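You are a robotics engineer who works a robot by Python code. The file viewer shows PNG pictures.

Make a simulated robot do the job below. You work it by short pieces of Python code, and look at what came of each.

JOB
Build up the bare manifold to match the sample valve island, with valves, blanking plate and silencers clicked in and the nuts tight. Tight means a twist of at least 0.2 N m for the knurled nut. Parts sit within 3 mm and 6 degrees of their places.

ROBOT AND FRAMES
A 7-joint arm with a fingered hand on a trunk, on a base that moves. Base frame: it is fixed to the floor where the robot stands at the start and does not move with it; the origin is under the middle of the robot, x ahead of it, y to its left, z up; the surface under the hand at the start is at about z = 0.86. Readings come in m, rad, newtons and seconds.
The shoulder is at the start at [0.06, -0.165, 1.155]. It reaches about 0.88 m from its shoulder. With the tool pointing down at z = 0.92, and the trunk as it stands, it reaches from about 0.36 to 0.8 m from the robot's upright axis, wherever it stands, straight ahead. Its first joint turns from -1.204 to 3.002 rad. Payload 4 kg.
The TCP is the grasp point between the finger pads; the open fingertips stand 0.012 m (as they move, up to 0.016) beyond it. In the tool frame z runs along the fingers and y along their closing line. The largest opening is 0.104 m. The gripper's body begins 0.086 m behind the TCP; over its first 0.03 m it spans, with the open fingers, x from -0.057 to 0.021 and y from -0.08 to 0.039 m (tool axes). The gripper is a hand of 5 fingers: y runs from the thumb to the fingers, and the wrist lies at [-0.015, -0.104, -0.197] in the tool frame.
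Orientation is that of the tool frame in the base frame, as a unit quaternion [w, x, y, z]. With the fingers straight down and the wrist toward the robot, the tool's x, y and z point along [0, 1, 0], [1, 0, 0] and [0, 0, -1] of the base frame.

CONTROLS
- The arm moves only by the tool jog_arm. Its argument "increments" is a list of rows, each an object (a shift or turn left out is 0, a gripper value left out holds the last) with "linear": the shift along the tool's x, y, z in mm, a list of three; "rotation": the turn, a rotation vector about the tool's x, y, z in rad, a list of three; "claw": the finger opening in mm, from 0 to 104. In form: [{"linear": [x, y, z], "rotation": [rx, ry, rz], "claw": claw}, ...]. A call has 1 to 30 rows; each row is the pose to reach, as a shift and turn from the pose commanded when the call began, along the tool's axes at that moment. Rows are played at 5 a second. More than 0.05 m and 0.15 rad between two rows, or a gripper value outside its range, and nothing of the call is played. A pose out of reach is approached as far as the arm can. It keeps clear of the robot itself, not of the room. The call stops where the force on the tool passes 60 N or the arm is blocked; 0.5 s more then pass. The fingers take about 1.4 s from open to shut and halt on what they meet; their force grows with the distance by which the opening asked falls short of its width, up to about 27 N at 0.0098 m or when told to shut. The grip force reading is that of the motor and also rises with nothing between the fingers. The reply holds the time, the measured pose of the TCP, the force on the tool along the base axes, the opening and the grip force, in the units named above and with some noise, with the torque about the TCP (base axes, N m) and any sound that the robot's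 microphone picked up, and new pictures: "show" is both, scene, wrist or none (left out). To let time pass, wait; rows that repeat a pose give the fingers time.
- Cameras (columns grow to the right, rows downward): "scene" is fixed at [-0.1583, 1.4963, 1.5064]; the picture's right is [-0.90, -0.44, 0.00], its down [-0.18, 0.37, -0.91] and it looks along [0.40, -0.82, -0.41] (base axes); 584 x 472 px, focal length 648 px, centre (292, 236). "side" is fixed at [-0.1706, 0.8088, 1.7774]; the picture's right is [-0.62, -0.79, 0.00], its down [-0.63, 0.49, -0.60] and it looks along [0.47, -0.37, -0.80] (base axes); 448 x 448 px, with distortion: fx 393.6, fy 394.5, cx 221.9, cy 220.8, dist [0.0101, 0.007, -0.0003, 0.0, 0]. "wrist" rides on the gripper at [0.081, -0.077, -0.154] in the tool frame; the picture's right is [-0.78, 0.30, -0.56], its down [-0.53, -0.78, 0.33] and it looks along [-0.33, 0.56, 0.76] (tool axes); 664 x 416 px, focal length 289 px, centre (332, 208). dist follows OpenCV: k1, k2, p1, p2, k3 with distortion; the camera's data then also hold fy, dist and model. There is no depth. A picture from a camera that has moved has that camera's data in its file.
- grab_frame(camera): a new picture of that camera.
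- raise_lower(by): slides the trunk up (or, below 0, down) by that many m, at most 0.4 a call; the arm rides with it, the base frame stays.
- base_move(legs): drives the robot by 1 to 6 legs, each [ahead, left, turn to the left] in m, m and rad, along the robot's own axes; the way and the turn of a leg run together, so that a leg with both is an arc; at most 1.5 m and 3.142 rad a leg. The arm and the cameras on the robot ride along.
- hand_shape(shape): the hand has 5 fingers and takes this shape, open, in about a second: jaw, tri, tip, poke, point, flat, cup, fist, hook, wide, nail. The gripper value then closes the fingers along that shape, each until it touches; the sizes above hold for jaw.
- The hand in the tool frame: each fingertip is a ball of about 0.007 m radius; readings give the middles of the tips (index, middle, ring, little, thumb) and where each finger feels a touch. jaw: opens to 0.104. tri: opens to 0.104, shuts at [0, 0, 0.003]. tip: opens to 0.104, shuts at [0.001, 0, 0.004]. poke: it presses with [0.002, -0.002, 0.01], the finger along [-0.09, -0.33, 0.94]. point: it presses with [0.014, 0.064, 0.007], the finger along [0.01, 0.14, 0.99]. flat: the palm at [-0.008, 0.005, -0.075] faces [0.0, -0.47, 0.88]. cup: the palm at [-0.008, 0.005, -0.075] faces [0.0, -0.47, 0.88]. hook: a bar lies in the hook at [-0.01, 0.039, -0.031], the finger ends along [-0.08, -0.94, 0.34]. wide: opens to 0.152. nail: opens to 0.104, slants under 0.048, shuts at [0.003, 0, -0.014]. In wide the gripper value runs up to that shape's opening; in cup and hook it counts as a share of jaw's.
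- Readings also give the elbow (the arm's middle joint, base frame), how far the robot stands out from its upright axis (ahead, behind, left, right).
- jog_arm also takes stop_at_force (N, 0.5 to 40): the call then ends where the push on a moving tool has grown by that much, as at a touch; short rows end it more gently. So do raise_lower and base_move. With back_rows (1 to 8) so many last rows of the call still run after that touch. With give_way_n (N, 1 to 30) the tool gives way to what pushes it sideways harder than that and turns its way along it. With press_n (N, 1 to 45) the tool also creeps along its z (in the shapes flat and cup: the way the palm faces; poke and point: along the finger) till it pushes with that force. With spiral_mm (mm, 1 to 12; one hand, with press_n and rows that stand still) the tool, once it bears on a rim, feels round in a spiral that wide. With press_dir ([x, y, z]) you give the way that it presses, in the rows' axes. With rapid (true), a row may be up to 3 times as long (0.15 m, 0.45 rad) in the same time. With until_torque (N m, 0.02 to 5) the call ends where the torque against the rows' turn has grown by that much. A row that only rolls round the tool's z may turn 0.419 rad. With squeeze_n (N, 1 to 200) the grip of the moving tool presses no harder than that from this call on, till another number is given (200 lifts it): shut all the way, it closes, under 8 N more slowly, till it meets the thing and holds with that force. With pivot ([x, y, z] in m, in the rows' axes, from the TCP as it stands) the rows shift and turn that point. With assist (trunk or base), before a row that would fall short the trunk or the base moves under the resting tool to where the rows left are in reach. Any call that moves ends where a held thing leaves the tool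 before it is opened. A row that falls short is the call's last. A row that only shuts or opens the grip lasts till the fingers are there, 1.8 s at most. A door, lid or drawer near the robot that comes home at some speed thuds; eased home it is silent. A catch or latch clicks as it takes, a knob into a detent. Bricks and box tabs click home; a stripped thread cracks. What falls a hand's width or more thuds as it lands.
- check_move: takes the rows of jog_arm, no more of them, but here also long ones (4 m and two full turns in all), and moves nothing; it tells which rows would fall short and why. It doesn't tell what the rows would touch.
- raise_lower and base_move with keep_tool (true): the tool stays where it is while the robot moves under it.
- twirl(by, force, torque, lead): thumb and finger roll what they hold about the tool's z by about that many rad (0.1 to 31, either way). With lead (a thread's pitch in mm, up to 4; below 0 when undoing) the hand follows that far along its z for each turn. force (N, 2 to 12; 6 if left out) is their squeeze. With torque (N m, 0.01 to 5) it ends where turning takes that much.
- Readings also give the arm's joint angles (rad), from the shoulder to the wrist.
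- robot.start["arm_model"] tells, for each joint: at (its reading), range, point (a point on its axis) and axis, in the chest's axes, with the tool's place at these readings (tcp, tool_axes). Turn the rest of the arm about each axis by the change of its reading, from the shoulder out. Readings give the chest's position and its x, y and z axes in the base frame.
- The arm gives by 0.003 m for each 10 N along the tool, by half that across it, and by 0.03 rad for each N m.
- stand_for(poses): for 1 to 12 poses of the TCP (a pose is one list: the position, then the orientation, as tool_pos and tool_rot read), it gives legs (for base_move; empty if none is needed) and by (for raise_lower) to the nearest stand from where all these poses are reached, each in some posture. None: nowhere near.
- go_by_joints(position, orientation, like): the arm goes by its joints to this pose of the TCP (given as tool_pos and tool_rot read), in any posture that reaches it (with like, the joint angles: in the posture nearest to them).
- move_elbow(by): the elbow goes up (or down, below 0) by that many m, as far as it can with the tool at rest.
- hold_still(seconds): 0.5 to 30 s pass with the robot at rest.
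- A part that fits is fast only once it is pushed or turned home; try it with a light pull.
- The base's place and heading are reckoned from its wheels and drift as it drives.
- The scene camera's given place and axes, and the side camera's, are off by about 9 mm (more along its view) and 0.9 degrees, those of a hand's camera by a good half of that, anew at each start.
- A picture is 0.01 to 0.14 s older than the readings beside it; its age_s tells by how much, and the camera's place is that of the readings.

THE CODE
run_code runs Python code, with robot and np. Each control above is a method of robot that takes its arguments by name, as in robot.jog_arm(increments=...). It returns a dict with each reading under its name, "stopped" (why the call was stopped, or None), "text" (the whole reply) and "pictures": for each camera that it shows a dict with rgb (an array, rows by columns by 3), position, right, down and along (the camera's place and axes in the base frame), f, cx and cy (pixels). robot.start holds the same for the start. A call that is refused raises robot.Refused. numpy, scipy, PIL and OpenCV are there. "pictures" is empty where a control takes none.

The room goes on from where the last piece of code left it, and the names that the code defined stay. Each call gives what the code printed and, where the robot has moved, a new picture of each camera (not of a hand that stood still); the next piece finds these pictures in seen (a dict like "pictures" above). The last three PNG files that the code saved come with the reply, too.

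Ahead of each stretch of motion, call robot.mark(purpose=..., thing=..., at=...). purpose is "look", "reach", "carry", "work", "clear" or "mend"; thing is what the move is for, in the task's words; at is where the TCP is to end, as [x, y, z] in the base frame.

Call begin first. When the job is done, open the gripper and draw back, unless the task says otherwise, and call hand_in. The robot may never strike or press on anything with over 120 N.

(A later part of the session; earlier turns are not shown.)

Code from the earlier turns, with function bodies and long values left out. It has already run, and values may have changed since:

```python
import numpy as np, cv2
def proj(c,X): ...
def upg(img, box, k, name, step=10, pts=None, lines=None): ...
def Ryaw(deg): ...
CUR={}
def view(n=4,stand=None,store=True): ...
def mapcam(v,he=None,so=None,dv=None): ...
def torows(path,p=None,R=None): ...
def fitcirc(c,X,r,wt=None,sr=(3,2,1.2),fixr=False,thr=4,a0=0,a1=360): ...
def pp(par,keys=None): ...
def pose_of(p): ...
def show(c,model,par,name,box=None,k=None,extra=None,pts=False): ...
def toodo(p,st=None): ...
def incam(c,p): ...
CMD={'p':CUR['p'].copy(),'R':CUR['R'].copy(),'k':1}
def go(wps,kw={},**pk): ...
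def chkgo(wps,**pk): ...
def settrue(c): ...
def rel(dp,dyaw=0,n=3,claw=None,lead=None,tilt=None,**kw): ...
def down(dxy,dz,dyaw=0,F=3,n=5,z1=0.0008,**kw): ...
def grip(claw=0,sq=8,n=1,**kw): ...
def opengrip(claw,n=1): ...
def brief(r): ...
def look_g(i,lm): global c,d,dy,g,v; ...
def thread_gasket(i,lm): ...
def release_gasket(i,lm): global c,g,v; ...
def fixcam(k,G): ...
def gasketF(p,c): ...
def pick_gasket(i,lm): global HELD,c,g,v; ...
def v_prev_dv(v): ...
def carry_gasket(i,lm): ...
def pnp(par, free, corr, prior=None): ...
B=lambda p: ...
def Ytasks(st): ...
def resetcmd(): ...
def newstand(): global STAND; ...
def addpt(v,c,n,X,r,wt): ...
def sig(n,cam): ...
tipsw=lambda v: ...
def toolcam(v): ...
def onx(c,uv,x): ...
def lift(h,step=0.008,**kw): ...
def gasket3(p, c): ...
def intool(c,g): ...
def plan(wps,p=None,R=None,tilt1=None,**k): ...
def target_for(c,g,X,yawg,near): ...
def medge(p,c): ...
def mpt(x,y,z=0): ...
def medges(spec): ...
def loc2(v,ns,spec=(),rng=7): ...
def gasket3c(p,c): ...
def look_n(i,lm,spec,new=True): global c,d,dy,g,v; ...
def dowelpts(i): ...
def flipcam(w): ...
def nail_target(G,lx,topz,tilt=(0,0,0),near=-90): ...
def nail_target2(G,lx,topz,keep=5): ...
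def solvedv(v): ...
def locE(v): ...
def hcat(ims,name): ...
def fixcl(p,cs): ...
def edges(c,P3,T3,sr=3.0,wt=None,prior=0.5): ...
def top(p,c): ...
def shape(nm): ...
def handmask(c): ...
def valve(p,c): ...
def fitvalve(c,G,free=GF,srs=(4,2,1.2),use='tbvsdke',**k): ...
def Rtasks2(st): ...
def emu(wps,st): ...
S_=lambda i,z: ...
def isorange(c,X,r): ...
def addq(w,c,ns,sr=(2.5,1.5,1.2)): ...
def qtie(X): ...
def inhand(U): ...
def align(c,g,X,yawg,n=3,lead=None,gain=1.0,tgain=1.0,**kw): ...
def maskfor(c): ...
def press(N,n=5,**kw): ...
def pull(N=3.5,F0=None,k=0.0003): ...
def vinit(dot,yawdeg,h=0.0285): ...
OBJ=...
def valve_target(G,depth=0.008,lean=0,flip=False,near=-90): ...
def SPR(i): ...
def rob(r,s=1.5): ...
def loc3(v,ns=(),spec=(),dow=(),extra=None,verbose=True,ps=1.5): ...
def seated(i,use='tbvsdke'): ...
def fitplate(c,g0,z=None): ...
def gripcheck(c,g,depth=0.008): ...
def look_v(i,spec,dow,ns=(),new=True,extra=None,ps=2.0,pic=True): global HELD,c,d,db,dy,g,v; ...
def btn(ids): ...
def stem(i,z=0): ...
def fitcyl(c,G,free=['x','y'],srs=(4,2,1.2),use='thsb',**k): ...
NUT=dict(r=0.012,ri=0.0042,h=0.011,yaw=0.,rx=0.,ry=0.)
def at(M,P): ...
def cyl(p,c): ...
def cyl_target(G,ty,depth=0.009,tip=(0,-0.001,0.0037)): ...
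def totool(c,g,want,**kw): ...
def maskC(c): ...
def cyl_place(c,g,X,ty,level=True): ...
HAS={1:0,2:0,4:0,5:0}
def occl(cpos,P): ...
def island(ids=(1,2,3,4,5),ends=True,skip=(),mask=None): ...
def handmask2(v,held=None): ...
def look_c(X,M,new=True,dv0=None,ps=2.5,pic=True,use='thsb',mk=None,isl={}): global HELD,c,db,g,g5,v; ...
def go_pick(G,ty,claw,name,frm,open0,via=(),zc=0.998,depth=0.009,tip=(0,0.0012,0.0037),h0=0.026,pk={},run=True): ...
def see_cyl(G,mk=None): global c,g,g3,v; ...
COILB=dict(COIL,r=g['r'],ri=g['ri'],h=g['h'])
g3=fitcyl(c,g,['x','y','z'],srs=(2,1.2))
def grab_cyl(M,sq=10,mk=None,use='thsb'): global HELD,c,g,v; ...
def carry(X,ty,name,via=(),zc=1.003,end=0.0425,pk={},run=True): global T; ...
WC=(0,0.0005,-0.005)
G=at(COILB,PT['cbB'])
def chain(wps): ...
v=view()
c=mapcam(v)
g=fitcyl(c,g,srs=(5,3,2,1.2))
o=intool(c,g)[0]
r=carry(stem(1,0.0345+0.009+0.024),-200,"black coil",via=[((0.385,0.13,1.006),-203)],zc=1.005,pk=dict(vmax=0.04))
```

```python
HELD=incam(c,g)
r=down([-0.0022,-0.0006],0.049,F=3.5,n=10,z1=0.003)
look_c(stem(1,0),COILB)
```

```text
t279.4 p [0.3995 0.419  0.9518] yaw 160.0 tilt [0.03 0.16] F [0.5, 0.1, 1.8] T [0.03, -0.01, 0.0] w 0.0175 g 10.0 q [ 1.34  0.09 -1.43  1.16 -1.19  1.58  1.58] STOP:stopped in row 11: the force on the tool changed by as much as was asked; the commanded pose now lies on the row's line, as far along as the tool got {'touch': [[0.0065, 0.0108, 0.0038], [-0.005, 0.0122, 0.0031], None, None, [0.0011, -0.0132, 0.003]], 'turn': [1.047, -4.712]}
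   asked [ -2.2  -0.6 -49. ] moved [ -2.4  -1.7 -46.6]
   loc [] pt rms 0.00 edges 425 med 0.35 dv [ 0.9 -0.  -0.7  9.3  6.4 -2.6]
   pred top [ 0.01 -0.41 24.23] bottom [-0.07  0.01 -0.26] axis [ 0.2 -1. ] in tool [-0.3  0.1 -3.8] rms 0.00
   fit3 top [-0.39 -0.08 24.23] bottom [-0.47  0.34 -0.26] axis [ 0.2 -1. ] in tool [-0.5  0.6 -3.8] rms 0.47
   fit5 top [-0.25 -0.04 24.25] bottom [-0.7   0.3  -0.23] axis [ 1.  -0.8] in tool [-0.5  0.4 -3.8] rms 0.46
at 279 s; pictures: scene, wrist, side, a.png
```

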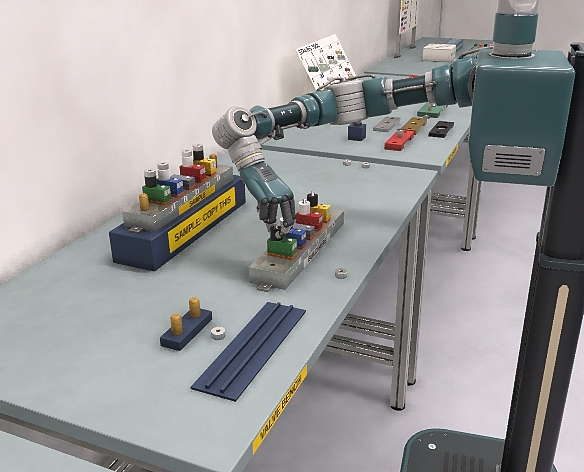

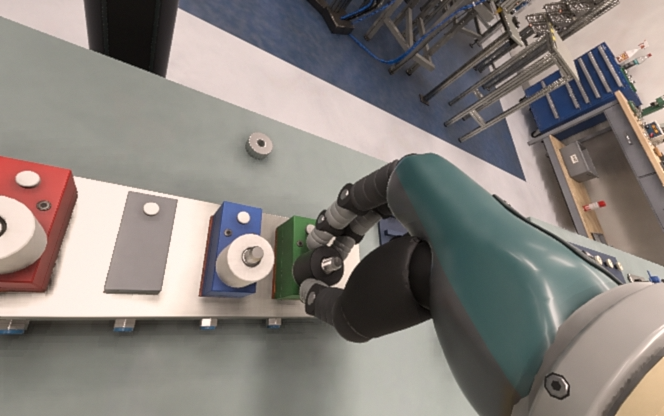

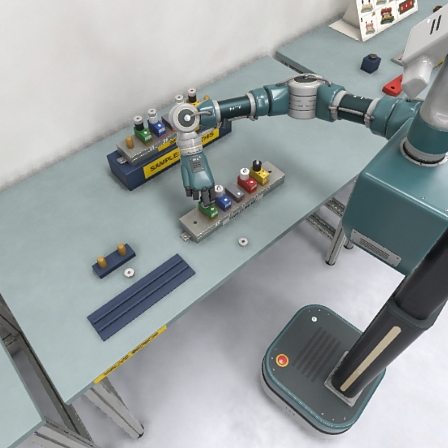

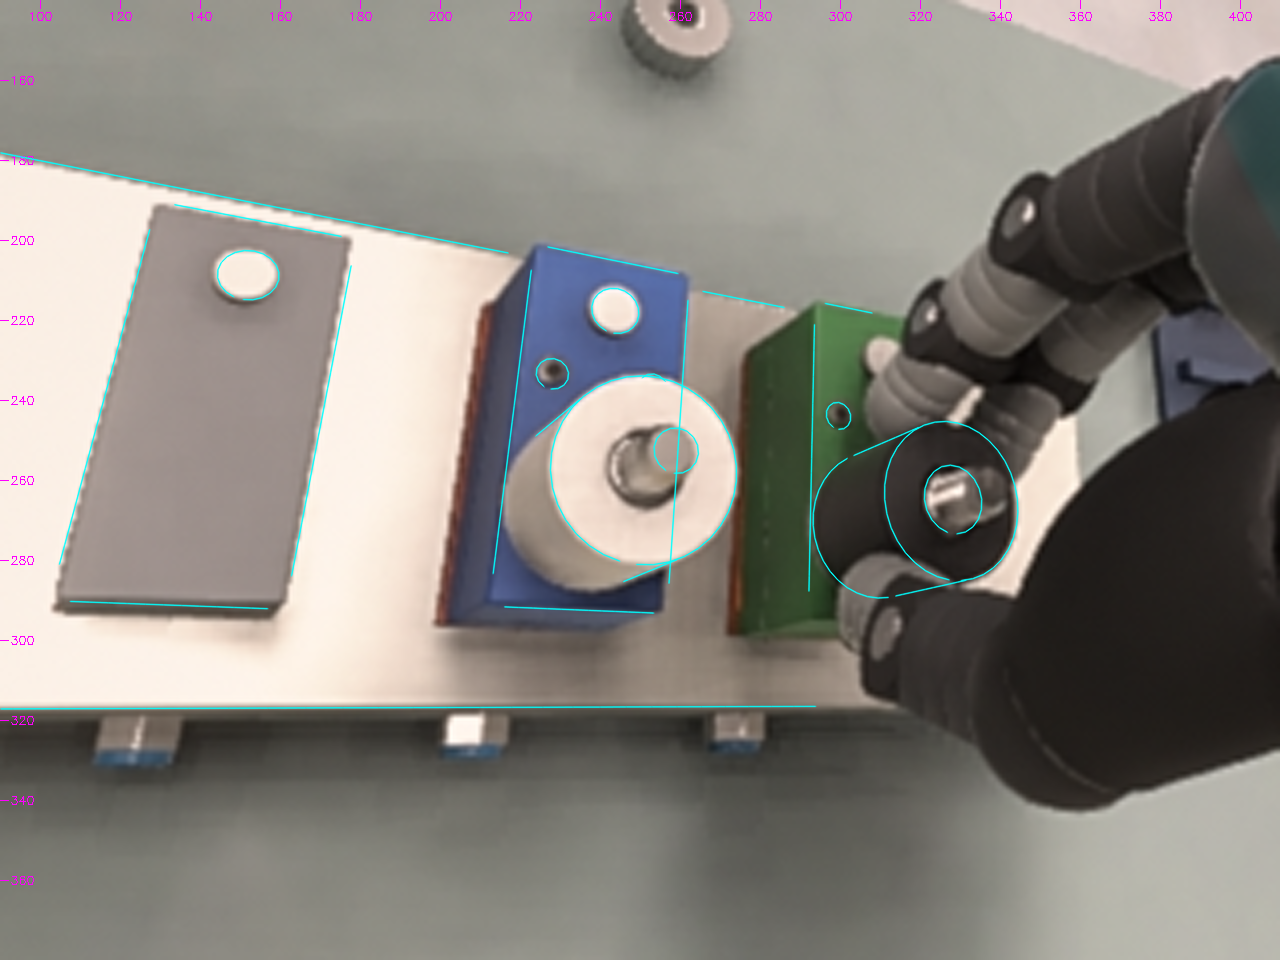

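```python
HAS[1]=1
G=at(NUT,pose_of(OBJ['nA'])[:3]);G['z']=0.8725
p=CUR['p'].copy()
T=cyl_target(G,-195,0.004,(0.001,0,0.0037))
print(chain([(p+[0,0,0.045],-200),(T+[0.01,0,0.1],-195),(T,-195),(T+[0,0,0.12],-195),(toodo(stem(2,0.055)),-185)]))
robot.mark(purpose="clear",thing="black coil",at=[float(x) for x in p+[-0.025,-0.005,0.045]])
opengrip(38);resetcmd()
r=go([(p+[0,0,0.032],CUR['yaw'],38),(p+[-0.025,-0.005,0.045],CUR['yaw']+1,44)])
robot.mark(purpose="reach",thing="knurled nut",at=[float(x) for x in T])
r=shape('tip')
```

```text
every row is in reach
t281.1 p [0.3996 0.4189 0.9517] yaw 159.9 tilt [0.03 0.16] F [0.2, -0.1, -0.3] T [-0.03, -0.03, 0.04] w 0.0375 g 0.1 q [ 1.34  0.1  -1.43  1.16 -1.19  1.58  1.58]  {'mean force': [0.0, 0.12, 0.68], 'turn': [1.047, -4.712]}
t282.4 p [0.3747 0.414  0.997 ] yaw 160.8 tilt [-0.31 -0.36] F [0.2, -0.5, 0.5] T [-0.01, 0.03, 0.03] w 0.0424 g 0.1 q [ 1.4   0.13 -1.4   1.3  -1.14  1.6   1.7 ]  {'turn': [1.047, -4.887]}
   err mm [0.2 0.  0.2]
t283.3 p [0.3746 0.414  0.997 ] yaw 160.8 tilt [-0.31 -0.36] F [0.0, 0.2, 0.4] T [-0.01, -0.01, 0.03] w 0.0924 g 0.0 q [ 1.4   0.13 -1.4   1.3  -1.14  1.6   1.7 ]  
   tips [[0.0006, 0.0584, 0.0023], [-0.0099, -0.0052, -0.0442], [-0.0246, -0.0069, -0.0557], [-0.0374, -0.0081, -0.0618], [0.0, -0.0597, 0.0012]]
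at 284 s; pictures: scene, wrist, side
```

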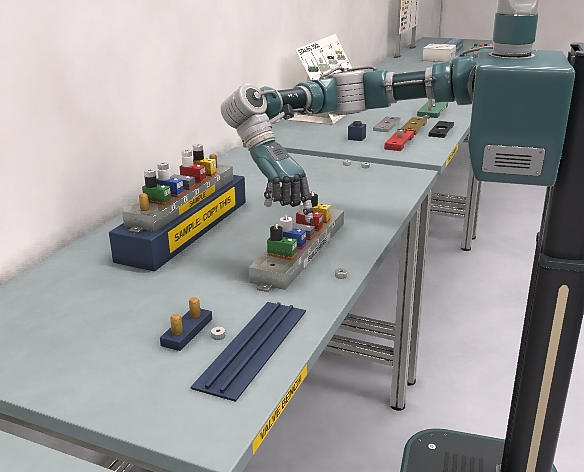

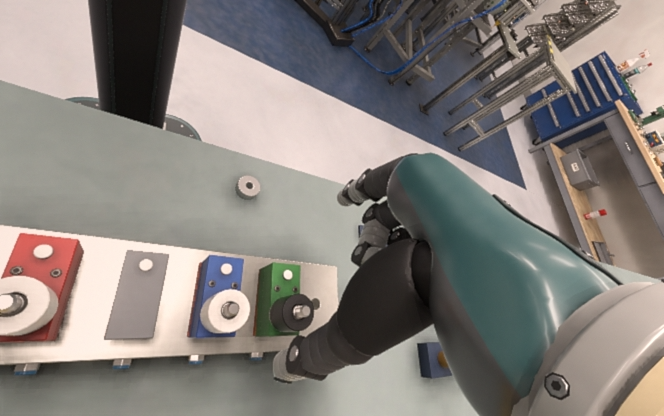

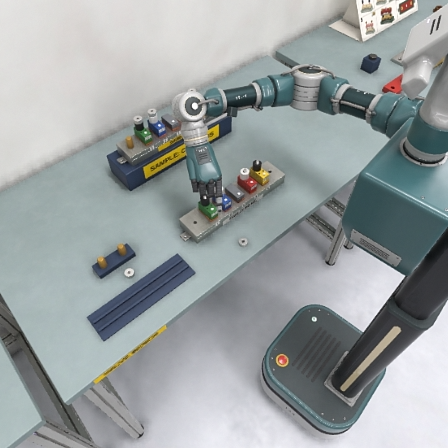

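```python
v=view();v['dv']=np.array([0.9,0,-0.7,5,6,-1])/1000
m=np.zeros(v['avg'].shape[:2],np.uint8);cv2.fillPoly(m,[np.array([(335,190),(400,150),(664,150),(664,416),(270,416),(270,350),(335,300),(345,260)],np.int32)],1)
c=loc3(v,(),(),(),island(mask=m>0),ps=2.5)
for i in(1,2,4):
    f=fitcirc(c,stem(i,0.0345),0.003,sr=(2,1.2));print(i,None if f is None else (np.round((f[0]-stem(i,0.0345))*1000,2),f[1:]))
upg(c['rgb'],(0,220,360,380),4,'b.png',lines=[proj(c,P) for P in c['_L']],step=20)
resetcmd();p=CUR['p'].copy()
wps=[(T+[0.012,0.003,0.11],-196,44),(T+[0,0,0.06],-195,40),(T+[0,0,0.024],-195,38)]
r=go(wps)
see_cyl(G)
```

```text
loc [] pt rms 0.00 edges 608 med 0.33 dv [ 1.4  0.5 -1.9  5.8  6.4  0.5]
1 (array([0.15, 0.14, 0.  ]), (np.float64(0.0032629524194499266), np.float64(0.624888910784663), np.float64(1.0)))
2 (array([-0.05, -0.17,  0.  ]), (np.float64(0.003272914995571781), np.float64(0.3969866096154693), np.float64(1.0)))
4 (array([ 0.05, -0.14,  0.  ]), (np.float64(0.0030803144913958145), np.float64(0.1689082830979111), np.float64(0.5)))
t290.3 p [0.2676 0.3918 0.8944] yaw 165.1 tilt [ 0.23 -0.11] F [0.6, 0.4, 0.1] T [-0.04, -0.02, -0.01] w 0.0381 g 0.1 q [ 1.21  0.21 -1.54  1.65 -1.3   1.38  1.8 ]  {'turn': [1.047, -5.934]}
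   err mm [ 0.8 -0.9 -1.8]
{'x': 264.56, 'y': 387.24, 'z': 872.5} rms 0.43 n 84 {'x': 0.06, 'y': 0.06}
{'x': 265.24, 'y': 386.14, 'z': 874.74} rms 0.37 n 83 {'x': 0.17, 'y': 0.28, 'z': 0.54}
[[0.0001, 0.0264, 0.0034], [-0.0081, -0.0043, -0.047], [-0.0257, -0.0077, -0.0555], [-0.0358, -0.0079, -0.0619], [-0.0006, -0.0265, 0.0028]]
in tool [ 1.   1.7 21.7] [ 1.9  0.8 19.5]
at 290 s; pictures: scene, wrist, side, b.png, a.png
```

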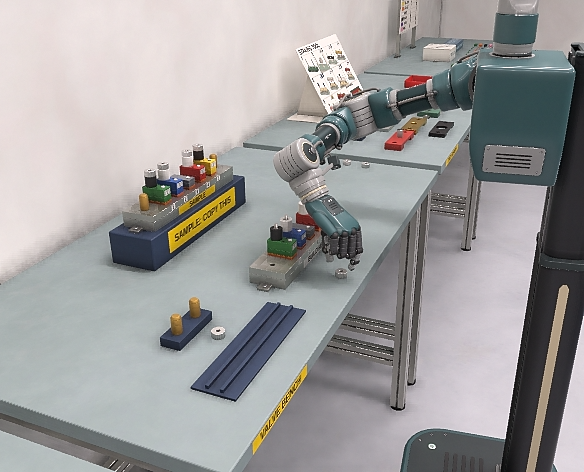

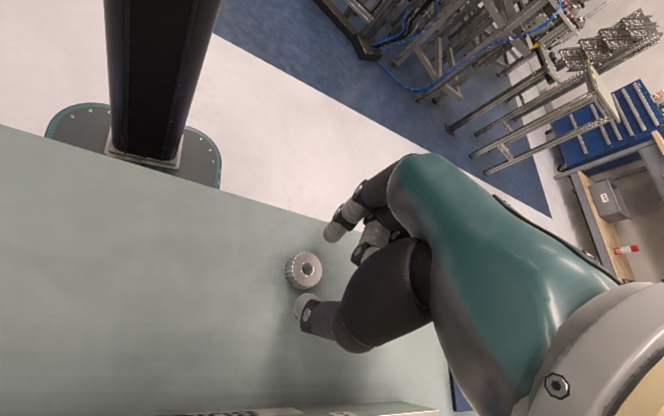

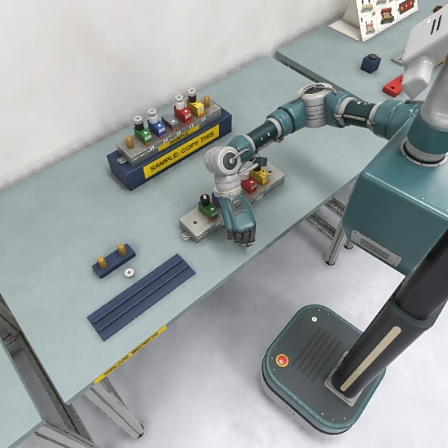

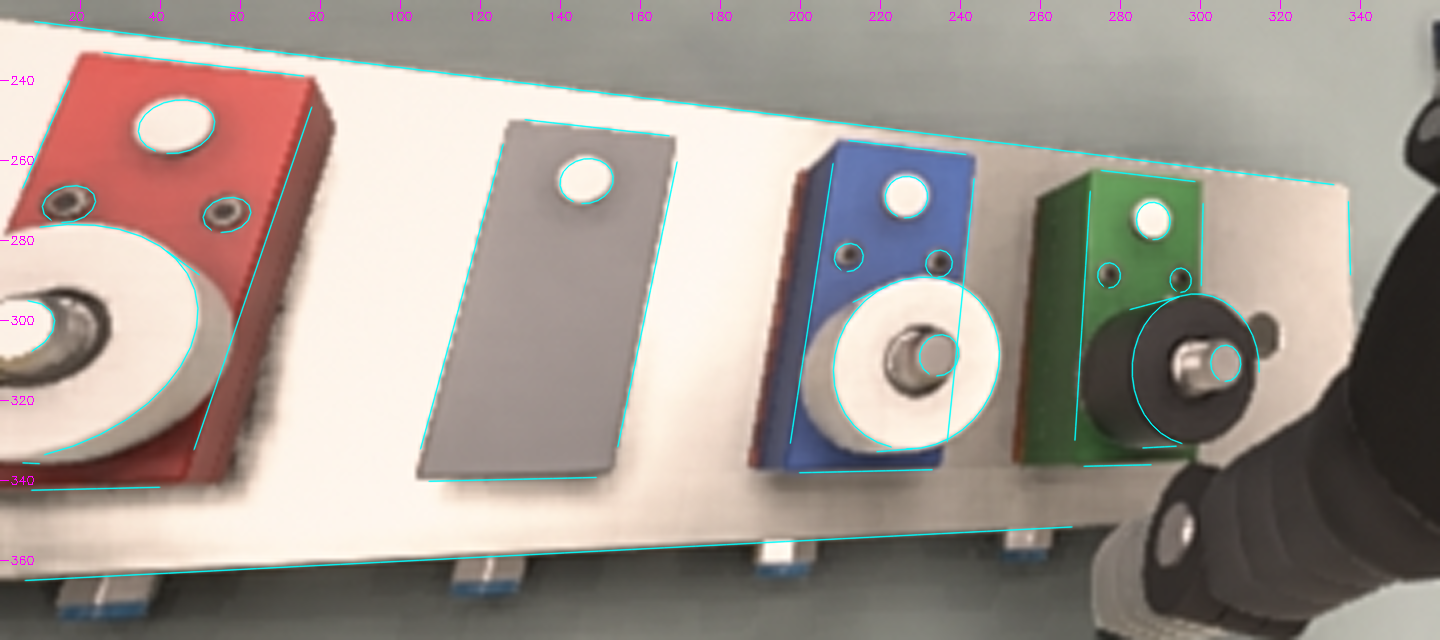

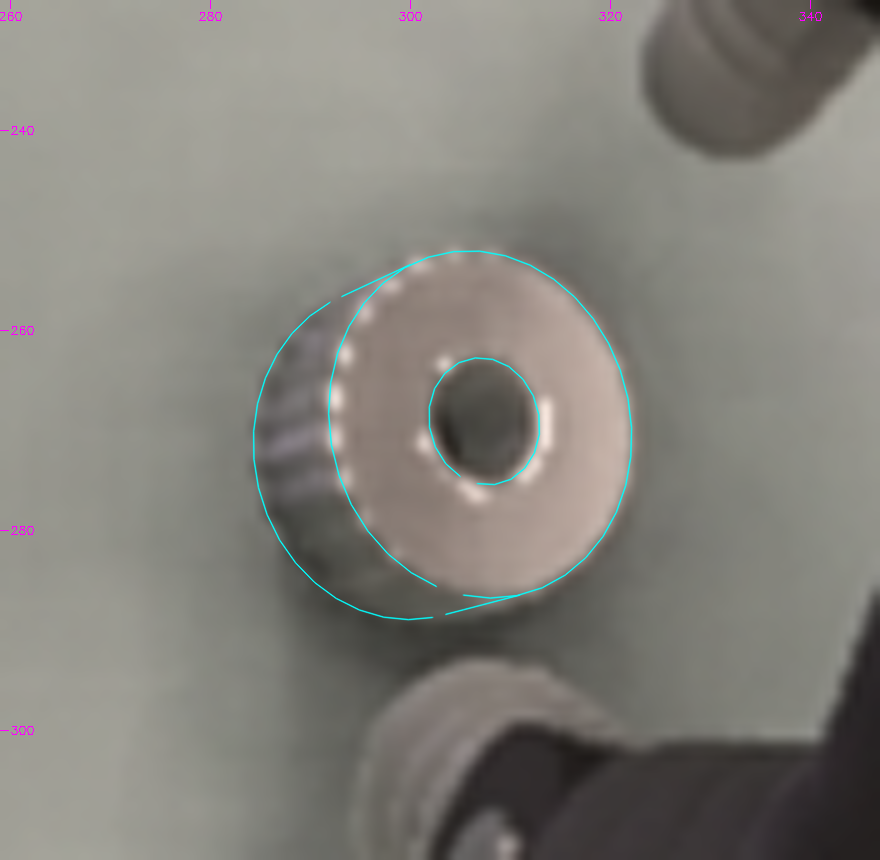

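```python
WN=np.array([0.0003,0,-0.0003])
o=0.7*intool(c,g)[0]+0.3*intool(c,g3)[0];dp=CUR['R']@(o-WN)
r=down(dp[:2]*0.8,-dp[2]-0.0003,F=2.5,n=4,z1=0.003)
v=view();c=mapcam(v);c['mask']=maskfor(c)
g=fitcyl(c,g,srs=(5,3,2,1.2));g3=fitcyl(c,g,['x','y','z'],srs=(2,1.2));pp(g3,['x','y','z'])
show(c,cyl,g,'a.png');print(CUR['fingertips']);print(intool(c,g)[0],intool(c,g3)[0])
```

```text
t291.8 p [0.267  0.3916 0.8747] yaw 165.2 tilt [ 0.23 -0.11] F [-0.2, 0.1, -0.7] T [-0.02, -0.01, 0.02] w 0.038 g 0.0 q [ 1.18  0.21 -1.57  1.63 -1.33  1.35  1.78]  {'turn': [1.047, -5.76]}
   asked [ -1.2  -0.5 -21.1] moved [ -0.6  -0.2 -19.7]
{'x': 266.64, 'y': 386.14, 'z': 874.26} rms 0.48 n 83 {'x': 0.17, 'y': 0.3, 'z': 0.53}
[[0.0001, 0.0264, 0.0034], [-0.0084, -0.004, -0.0467], [-0.0246, -0.0067, -0.0556], [-0.0358, -0.0079, -0.0619], [-0.0006, -0.0265, 0.0028]]
[ 0.0002 -0.0002  0.0021] [ 0.001  -0.0009  0.0004]
at 292 s; pictures: scene, wrist, side, a.png
```

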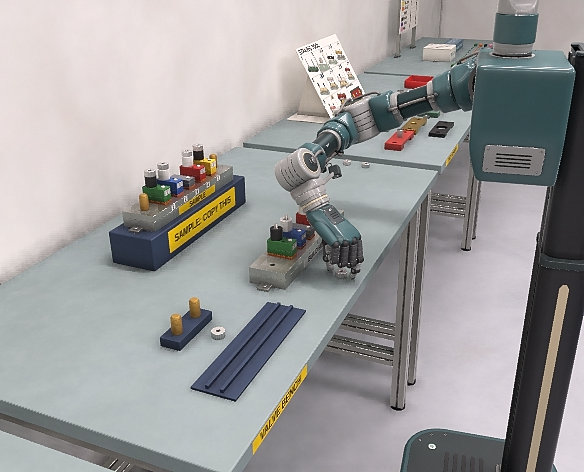

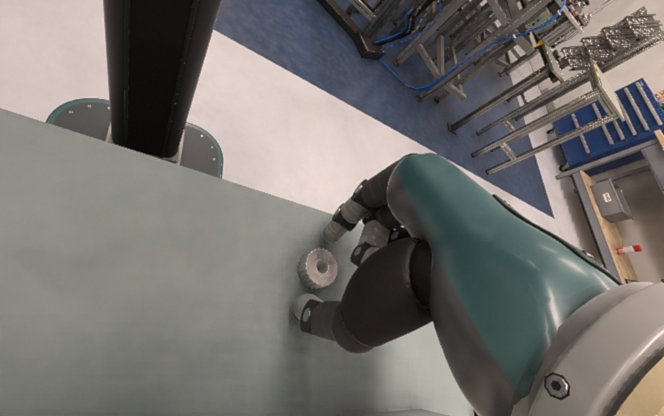

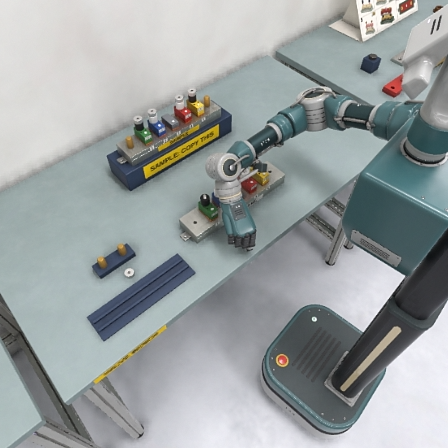

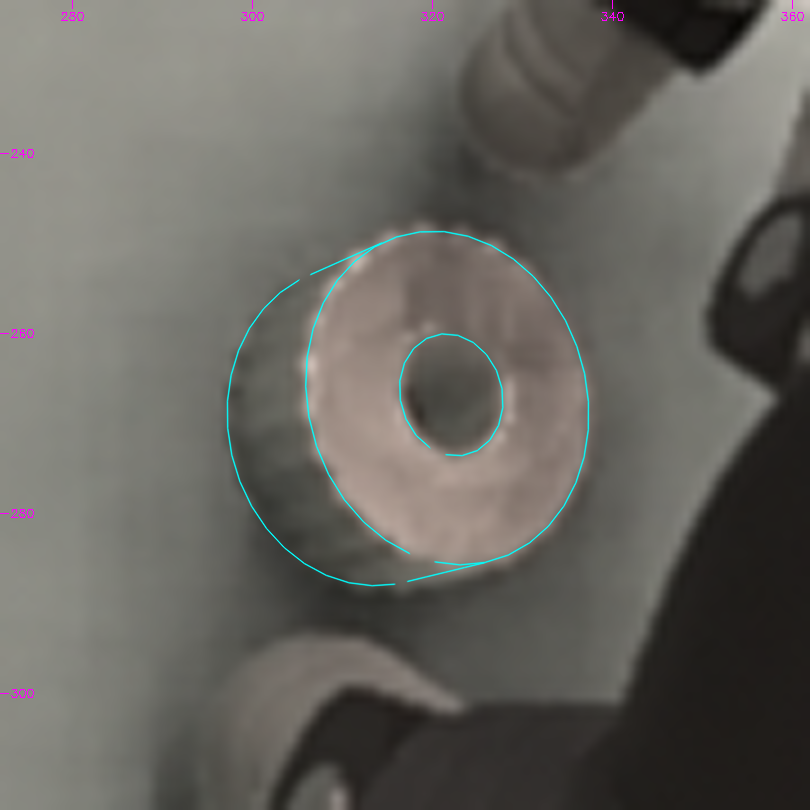

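```python
r=down([0,0],0.0022,F=2,n=1,z1=0.0011)
v=view();c=mapcam(v);c['mask']=maskfor(c)
g=fitcyl(c,g,srs=(5,3,2,1.2));g3=fitcyl(c,g,['x','y','z'],srs=(2,1.2));print(intool(c,g)[0],intool(c,g3)[0])
grab_cyl(NUT,sq=7);g3=fitcyl(c,g,['x','y','z'],srs=(2,1.2));print(intool(c,g3)[0])
```

```text
t292.6 p [0.2667 0.3918 0.8714] yaw 165.2 tilt [ 0.23 -0.11] F [-0.1, 0.5, 1.2] T [-0.01, 0.04, 0.01] w 0.038 g 0.0 q [ 1.18  0.21 -1.57  1.62 -1.33  1.35  1.77]  {'touch': [[0.0027, 0.0286, 0.0114], None, None, None, None], 'turn': [1.047, -5.76]}
   asked [ 0.   0.  -2.2] moved [-0.3  0.2 -3.3]
[ 0.0007  0.0001 -0.0002] [ 0.0018 -0.0009 -0.0026]
t294.3 p [0.2671 0.3918 0.8712] yaw 165.1 tilt [ 0.23 -0.11] F [0.0, -0.3, 0.6] T [0.0, 0.02, -0.05] w 0.0213 g 7.2 q [ 1.18  0.21 -1.57  1.62 -1.33  1.35  1.77]  {'mean force': [-0.39, 0.18, 1.55], 'touch': [[0.002, 0.0124, 0.0062], None, None, None, [-0.0006, -0.0131, 0.0031]], 'turn': [1.047, -5.76]}
   tips [[-0.0004, 0.0163, 0.0037], [-0.0074, -0.0036, -0.0532], [-0.0248, -0.0066, -0.0617], [-0.0355, -0.0073, -0.0672], [-0.0005, -0.0189, 0.0032]]
{'x': 266.65, 'y': 387.09, 'z': 872.5} rms 0.35 n 62 {'x': 0.06, 'y': 0.06}
in tool [ 0.8 -0.7 -0.4]
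{'rx': 1.28, 'ry': -2.2, 'x': 266.7, 'y': 386.83, 'z': 872.9} rms 0.23 n 62 {'x': 0.19, 'y': 0.32, 'z': 0.58, 'rx': 0.54, 'ry': 0.94}
[ 0.0012 -0.0011 -0.0011]
at 294 s; pictures: scene, wrist, side, b.png
```

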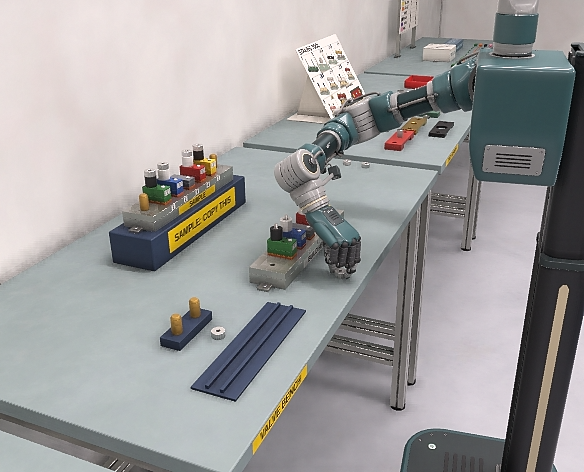

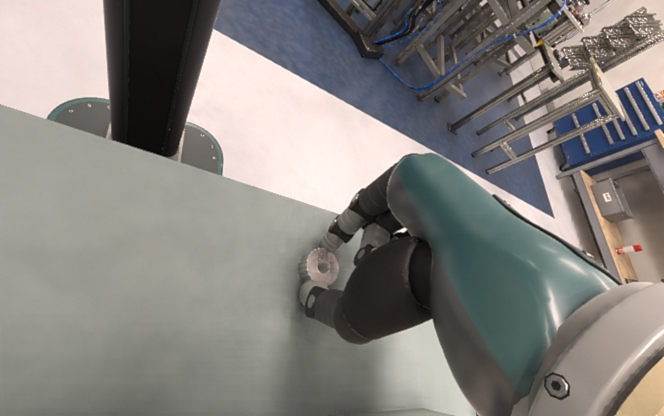

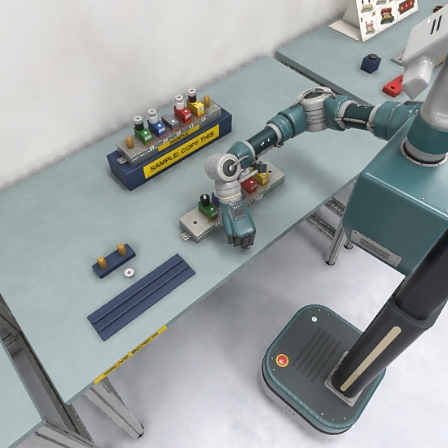

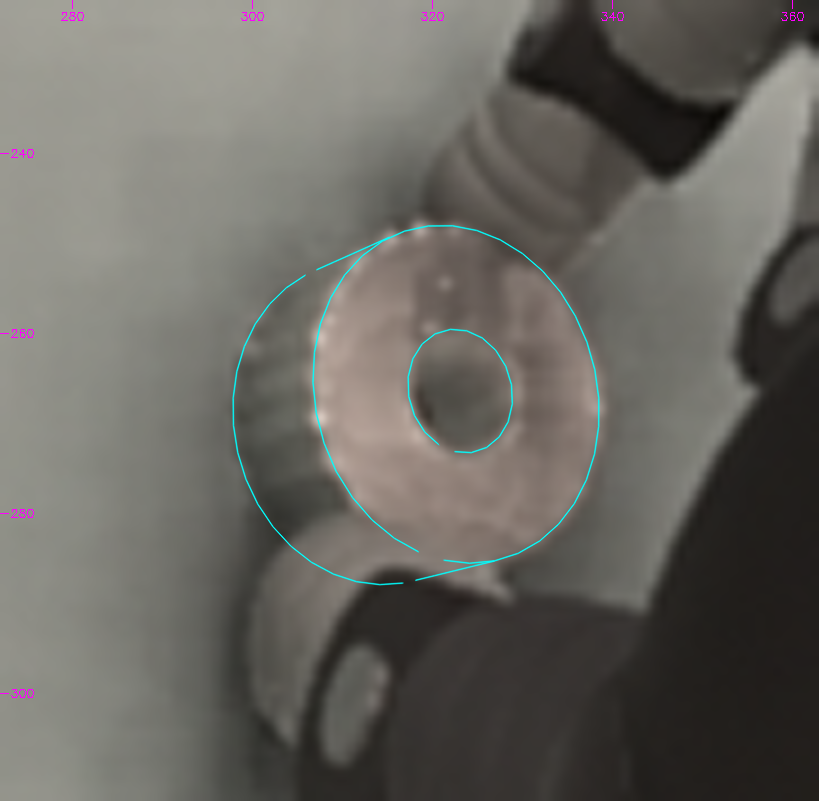

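```python
g=fitcyl(c,dict(g,z=g['z']+0.0002),['x','y'],srs=(2,1.2));HELD=incam(c,g);print(intool(c,g)[0])
r=carry(stem(2,0.0345+0.009+0.012),-187,"knurled nut",zc=0.996,end=0.02,pk=dict(acc=0.009))
if r: look_c(stem(2,0.0345),NUT,dv0=np.array([0.9,0.5,-1,3,6,0])/1000)
```

```text
[ 0.0009 -0.0008 -0.0006]
11 every row is in reach
t296.9 p [0.4005 0.3702 0.9864] yaw 172.9 tilt [0.57 0.05] F [-0.1, -0.5, -0.2] T [-0.05, 0.01, 0.0] w 0.0214 g 6.9 q [ 1.4   0.18 -1.43  1.25 -1.13  1.74  1.44]  {'touch': [[0.0004, 0.012, 0.0036], None, None, None, [-0.0012, -0.0132, 0.0034]], 'turn': [1.396, -4.538]}
   err mm [-1.4 -0.9  1.6]
   loc [] pt rms 0.00 edges 579 med 0.34 dv [ 1.1  0.7 -0.4  5.5  7.3 -3. ]
   pred top [-0.54  0.16 20.27] bottom [-0.57  0.25  8.27] axis [ 0.2 -0.4] in tool [ 0.9 -0.8 -0.6] rms 0.00
   fit3 top [-0.97  0.67 19.9 ] bottom [-1.01  0.75  7.9 ] axis [ 0.2 -0.4] in tool [ 0.5 -0.3 -0.3] rms 0.38
   fit5 top [-0.84  0.7  20.08] bottom [-1.02  0.3   8.09] axis [0.8 1.9] in tool [ 0.4 -0.5 -0.5] rms 0.34
at 297 s; pictures: scene, wrist, side, a.png
```

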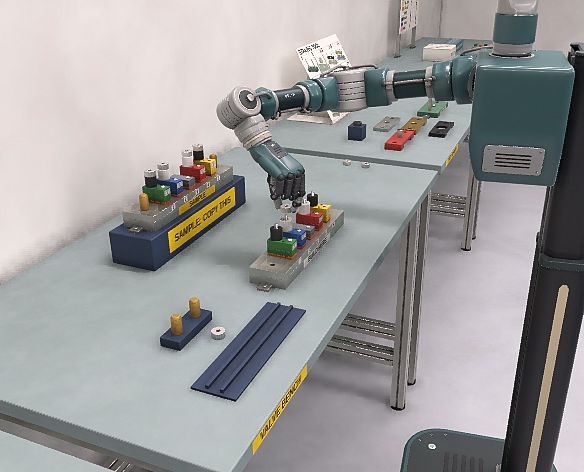

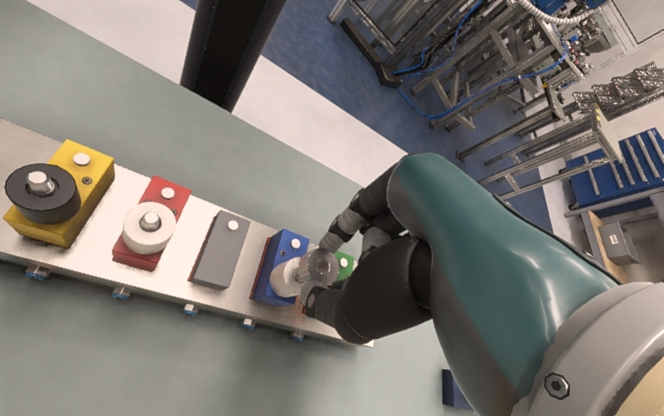

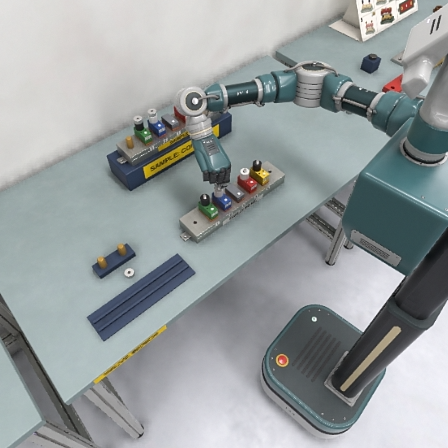

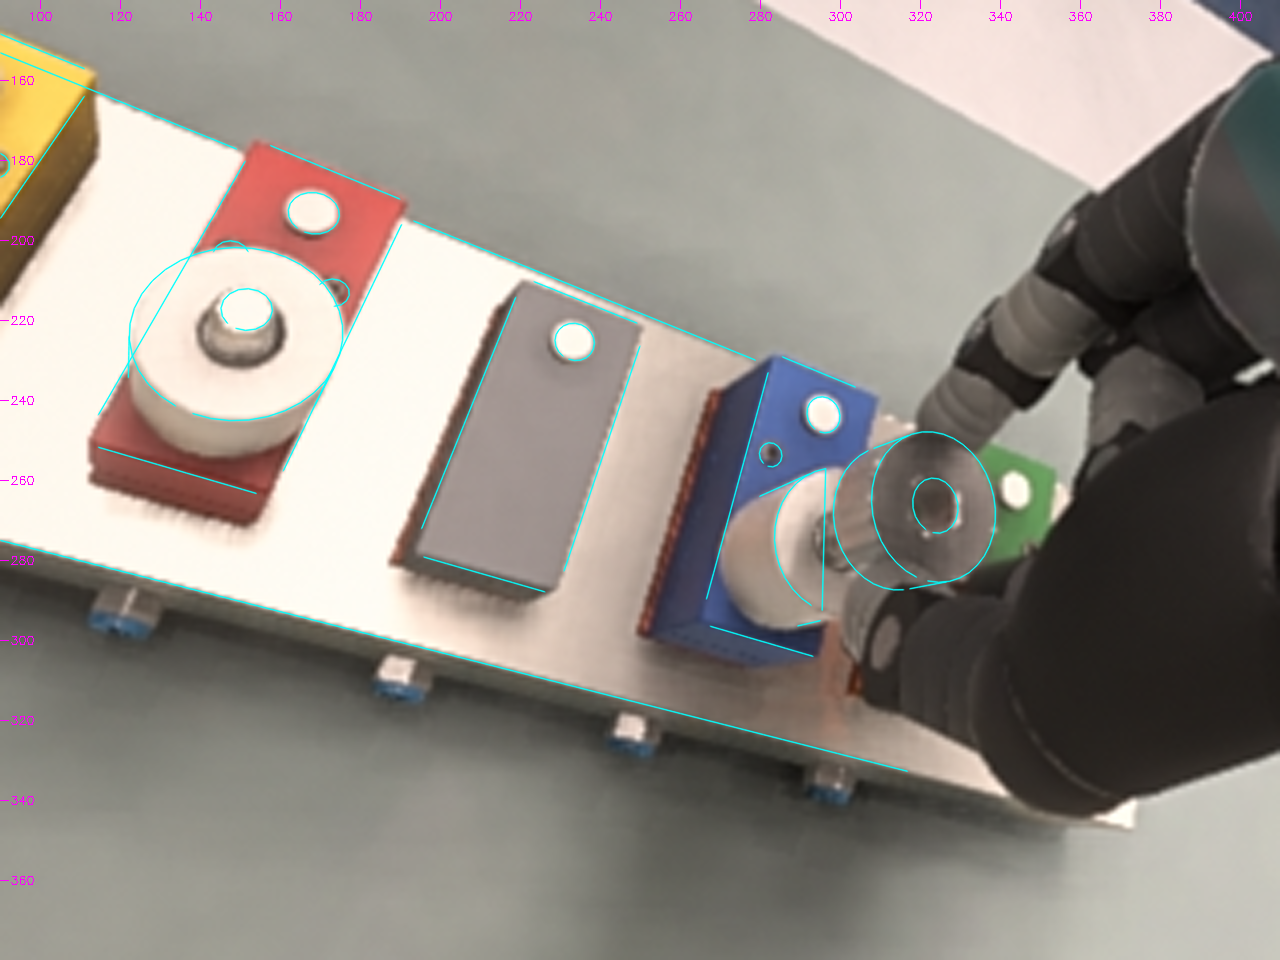

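```python
r=down([0.0005,-0.0002],0.0055,F=2,n=2,z1=0.0015)
look_c(stem(2,0.0345),NUT)
```

```text
t297.9 p [0.402  0.3703 0.9809] yaw 172.9 tilt [0.57 0.05] F [-0.3, -0.2, 0.1] T [0.0, 0.01, 0.0] w 0.0214 g 6.5 q [ 1.4   0.17 -1.43  1.25 -1.14  1.73  1.43]  {'touch': [[0.0013, 0.0119, 0.004], None, None, None, [-0.0004, -0.0128, 0.0034]], 'turn': [1.396, -4.538]}
   asked [ 0.5 -0.2 -5.5] moved [ 1.5  0.1 -5.5]
   loc [] pt rms 0.00 edges 560 med 0.33 dv [ 1.2  0.5 -2.1  4.4  7.2 -0.9]
   pred top [ 0.18  0.23 14.8 ] bottom [0.16 0.32 2.8 ] axis [ 0.1 -0.5] in tool [ 0.9 -0.8 -0.6] rms 0.00
   fit3 top [-0.18  0.65 14.63] bottom [-0.21  0.74  2.63] axis [ 0.1 -0.5] in tool [ 0.6 -0.4 -0.5] rms 0.37
   fit5 top [-0.09  0.7  14.73] bottom [-0.38  0.33  2.74] axis [1.4 1.8] in tool [ 0.5 -0.5 -0.6] rms 0.36
at 298 s; pictures: scene, wrist, side, a.png
```

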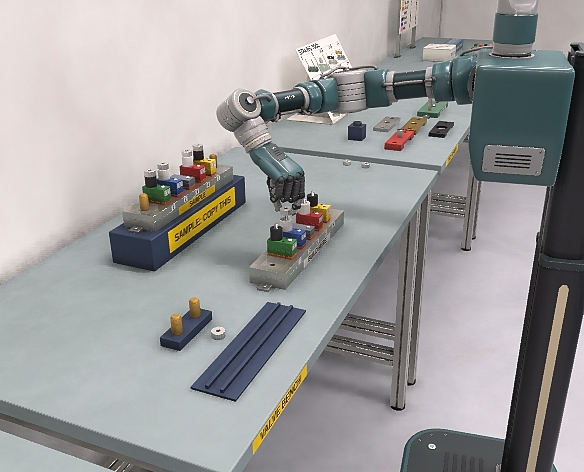

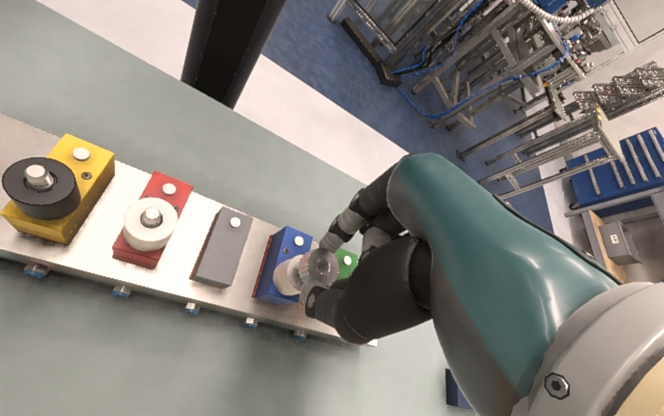

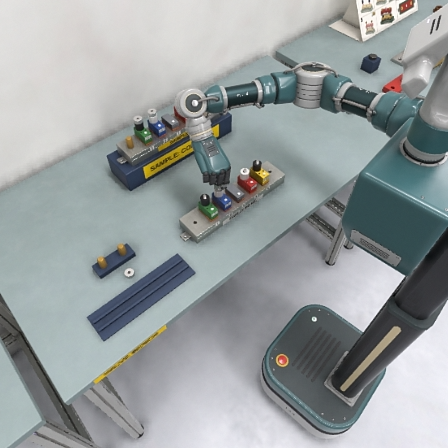

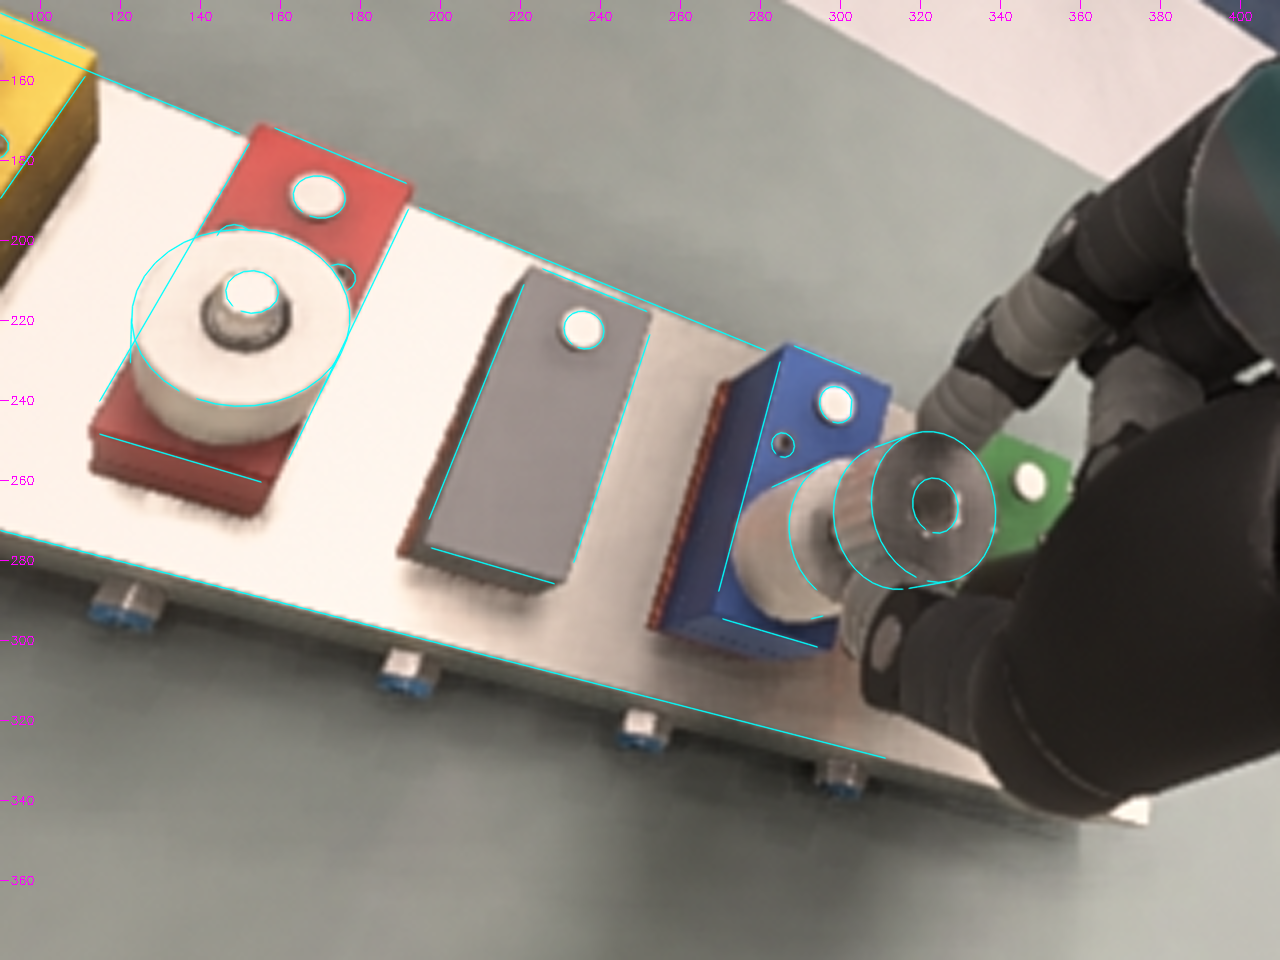

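```python
r=down([0,-0.0002],0.014,F=2,n=9,z1=0.0014)
look_c(stem(2,0.0345),NUT)
```

```text
t299.9 p [0.4013 0.3704 0.9721] yaw 172.9 tilt [0.57 0.05] F [1.1, -0.1, 0.3] T [-0.02, -0.01, 0.01] w 0.0214 g 7.2 q [ 1.38  0.17 -1.44  1.25 -1.15  1.72  1.42] STOP:stopped in row 8: the force on the tool changed by as much as was asked; the commanded pose now lies on the row's line, as far along as the tool got {'touch': [[0.0007, 0.0123, 0.0039], None, None, None, [-0.0006, -0.0127, 0.0032]], 'turn': [1.396, -4.538]}
   asked [  0.   -0.2 -14. ] moved [-0.7  0.1 -8.8]
   loc [] pt rms 0.00 edges 527 med 0.35 dv [ 2.1  0.4 -1.8  4.4  7.1 -2. ]
   pred top [ 0.5  -0.53  6.83] bottom [ 0.47 -0.44 -5.17] axis [ 0.1 -0.4] in tool [ 0.9 -0.8 -0.6] rms 0.00
   fit3 top [ 0.15 -0.55  6.92] bottom [ 0.12 -0.45 -5.08] axis [ 0.1 -0.4] in tool [ 1.  -0.5 -0.7] rms 0.58
   fit5 top [ 0.25 -0.43  7.06] bottom [-0.06 -1.17 -4.92] axis [1.4 3.5] in tool [ 0.8 -0.6 -0.9] rms 0.35
at 300 s; pictures: scene, wrist, side, a.png
```

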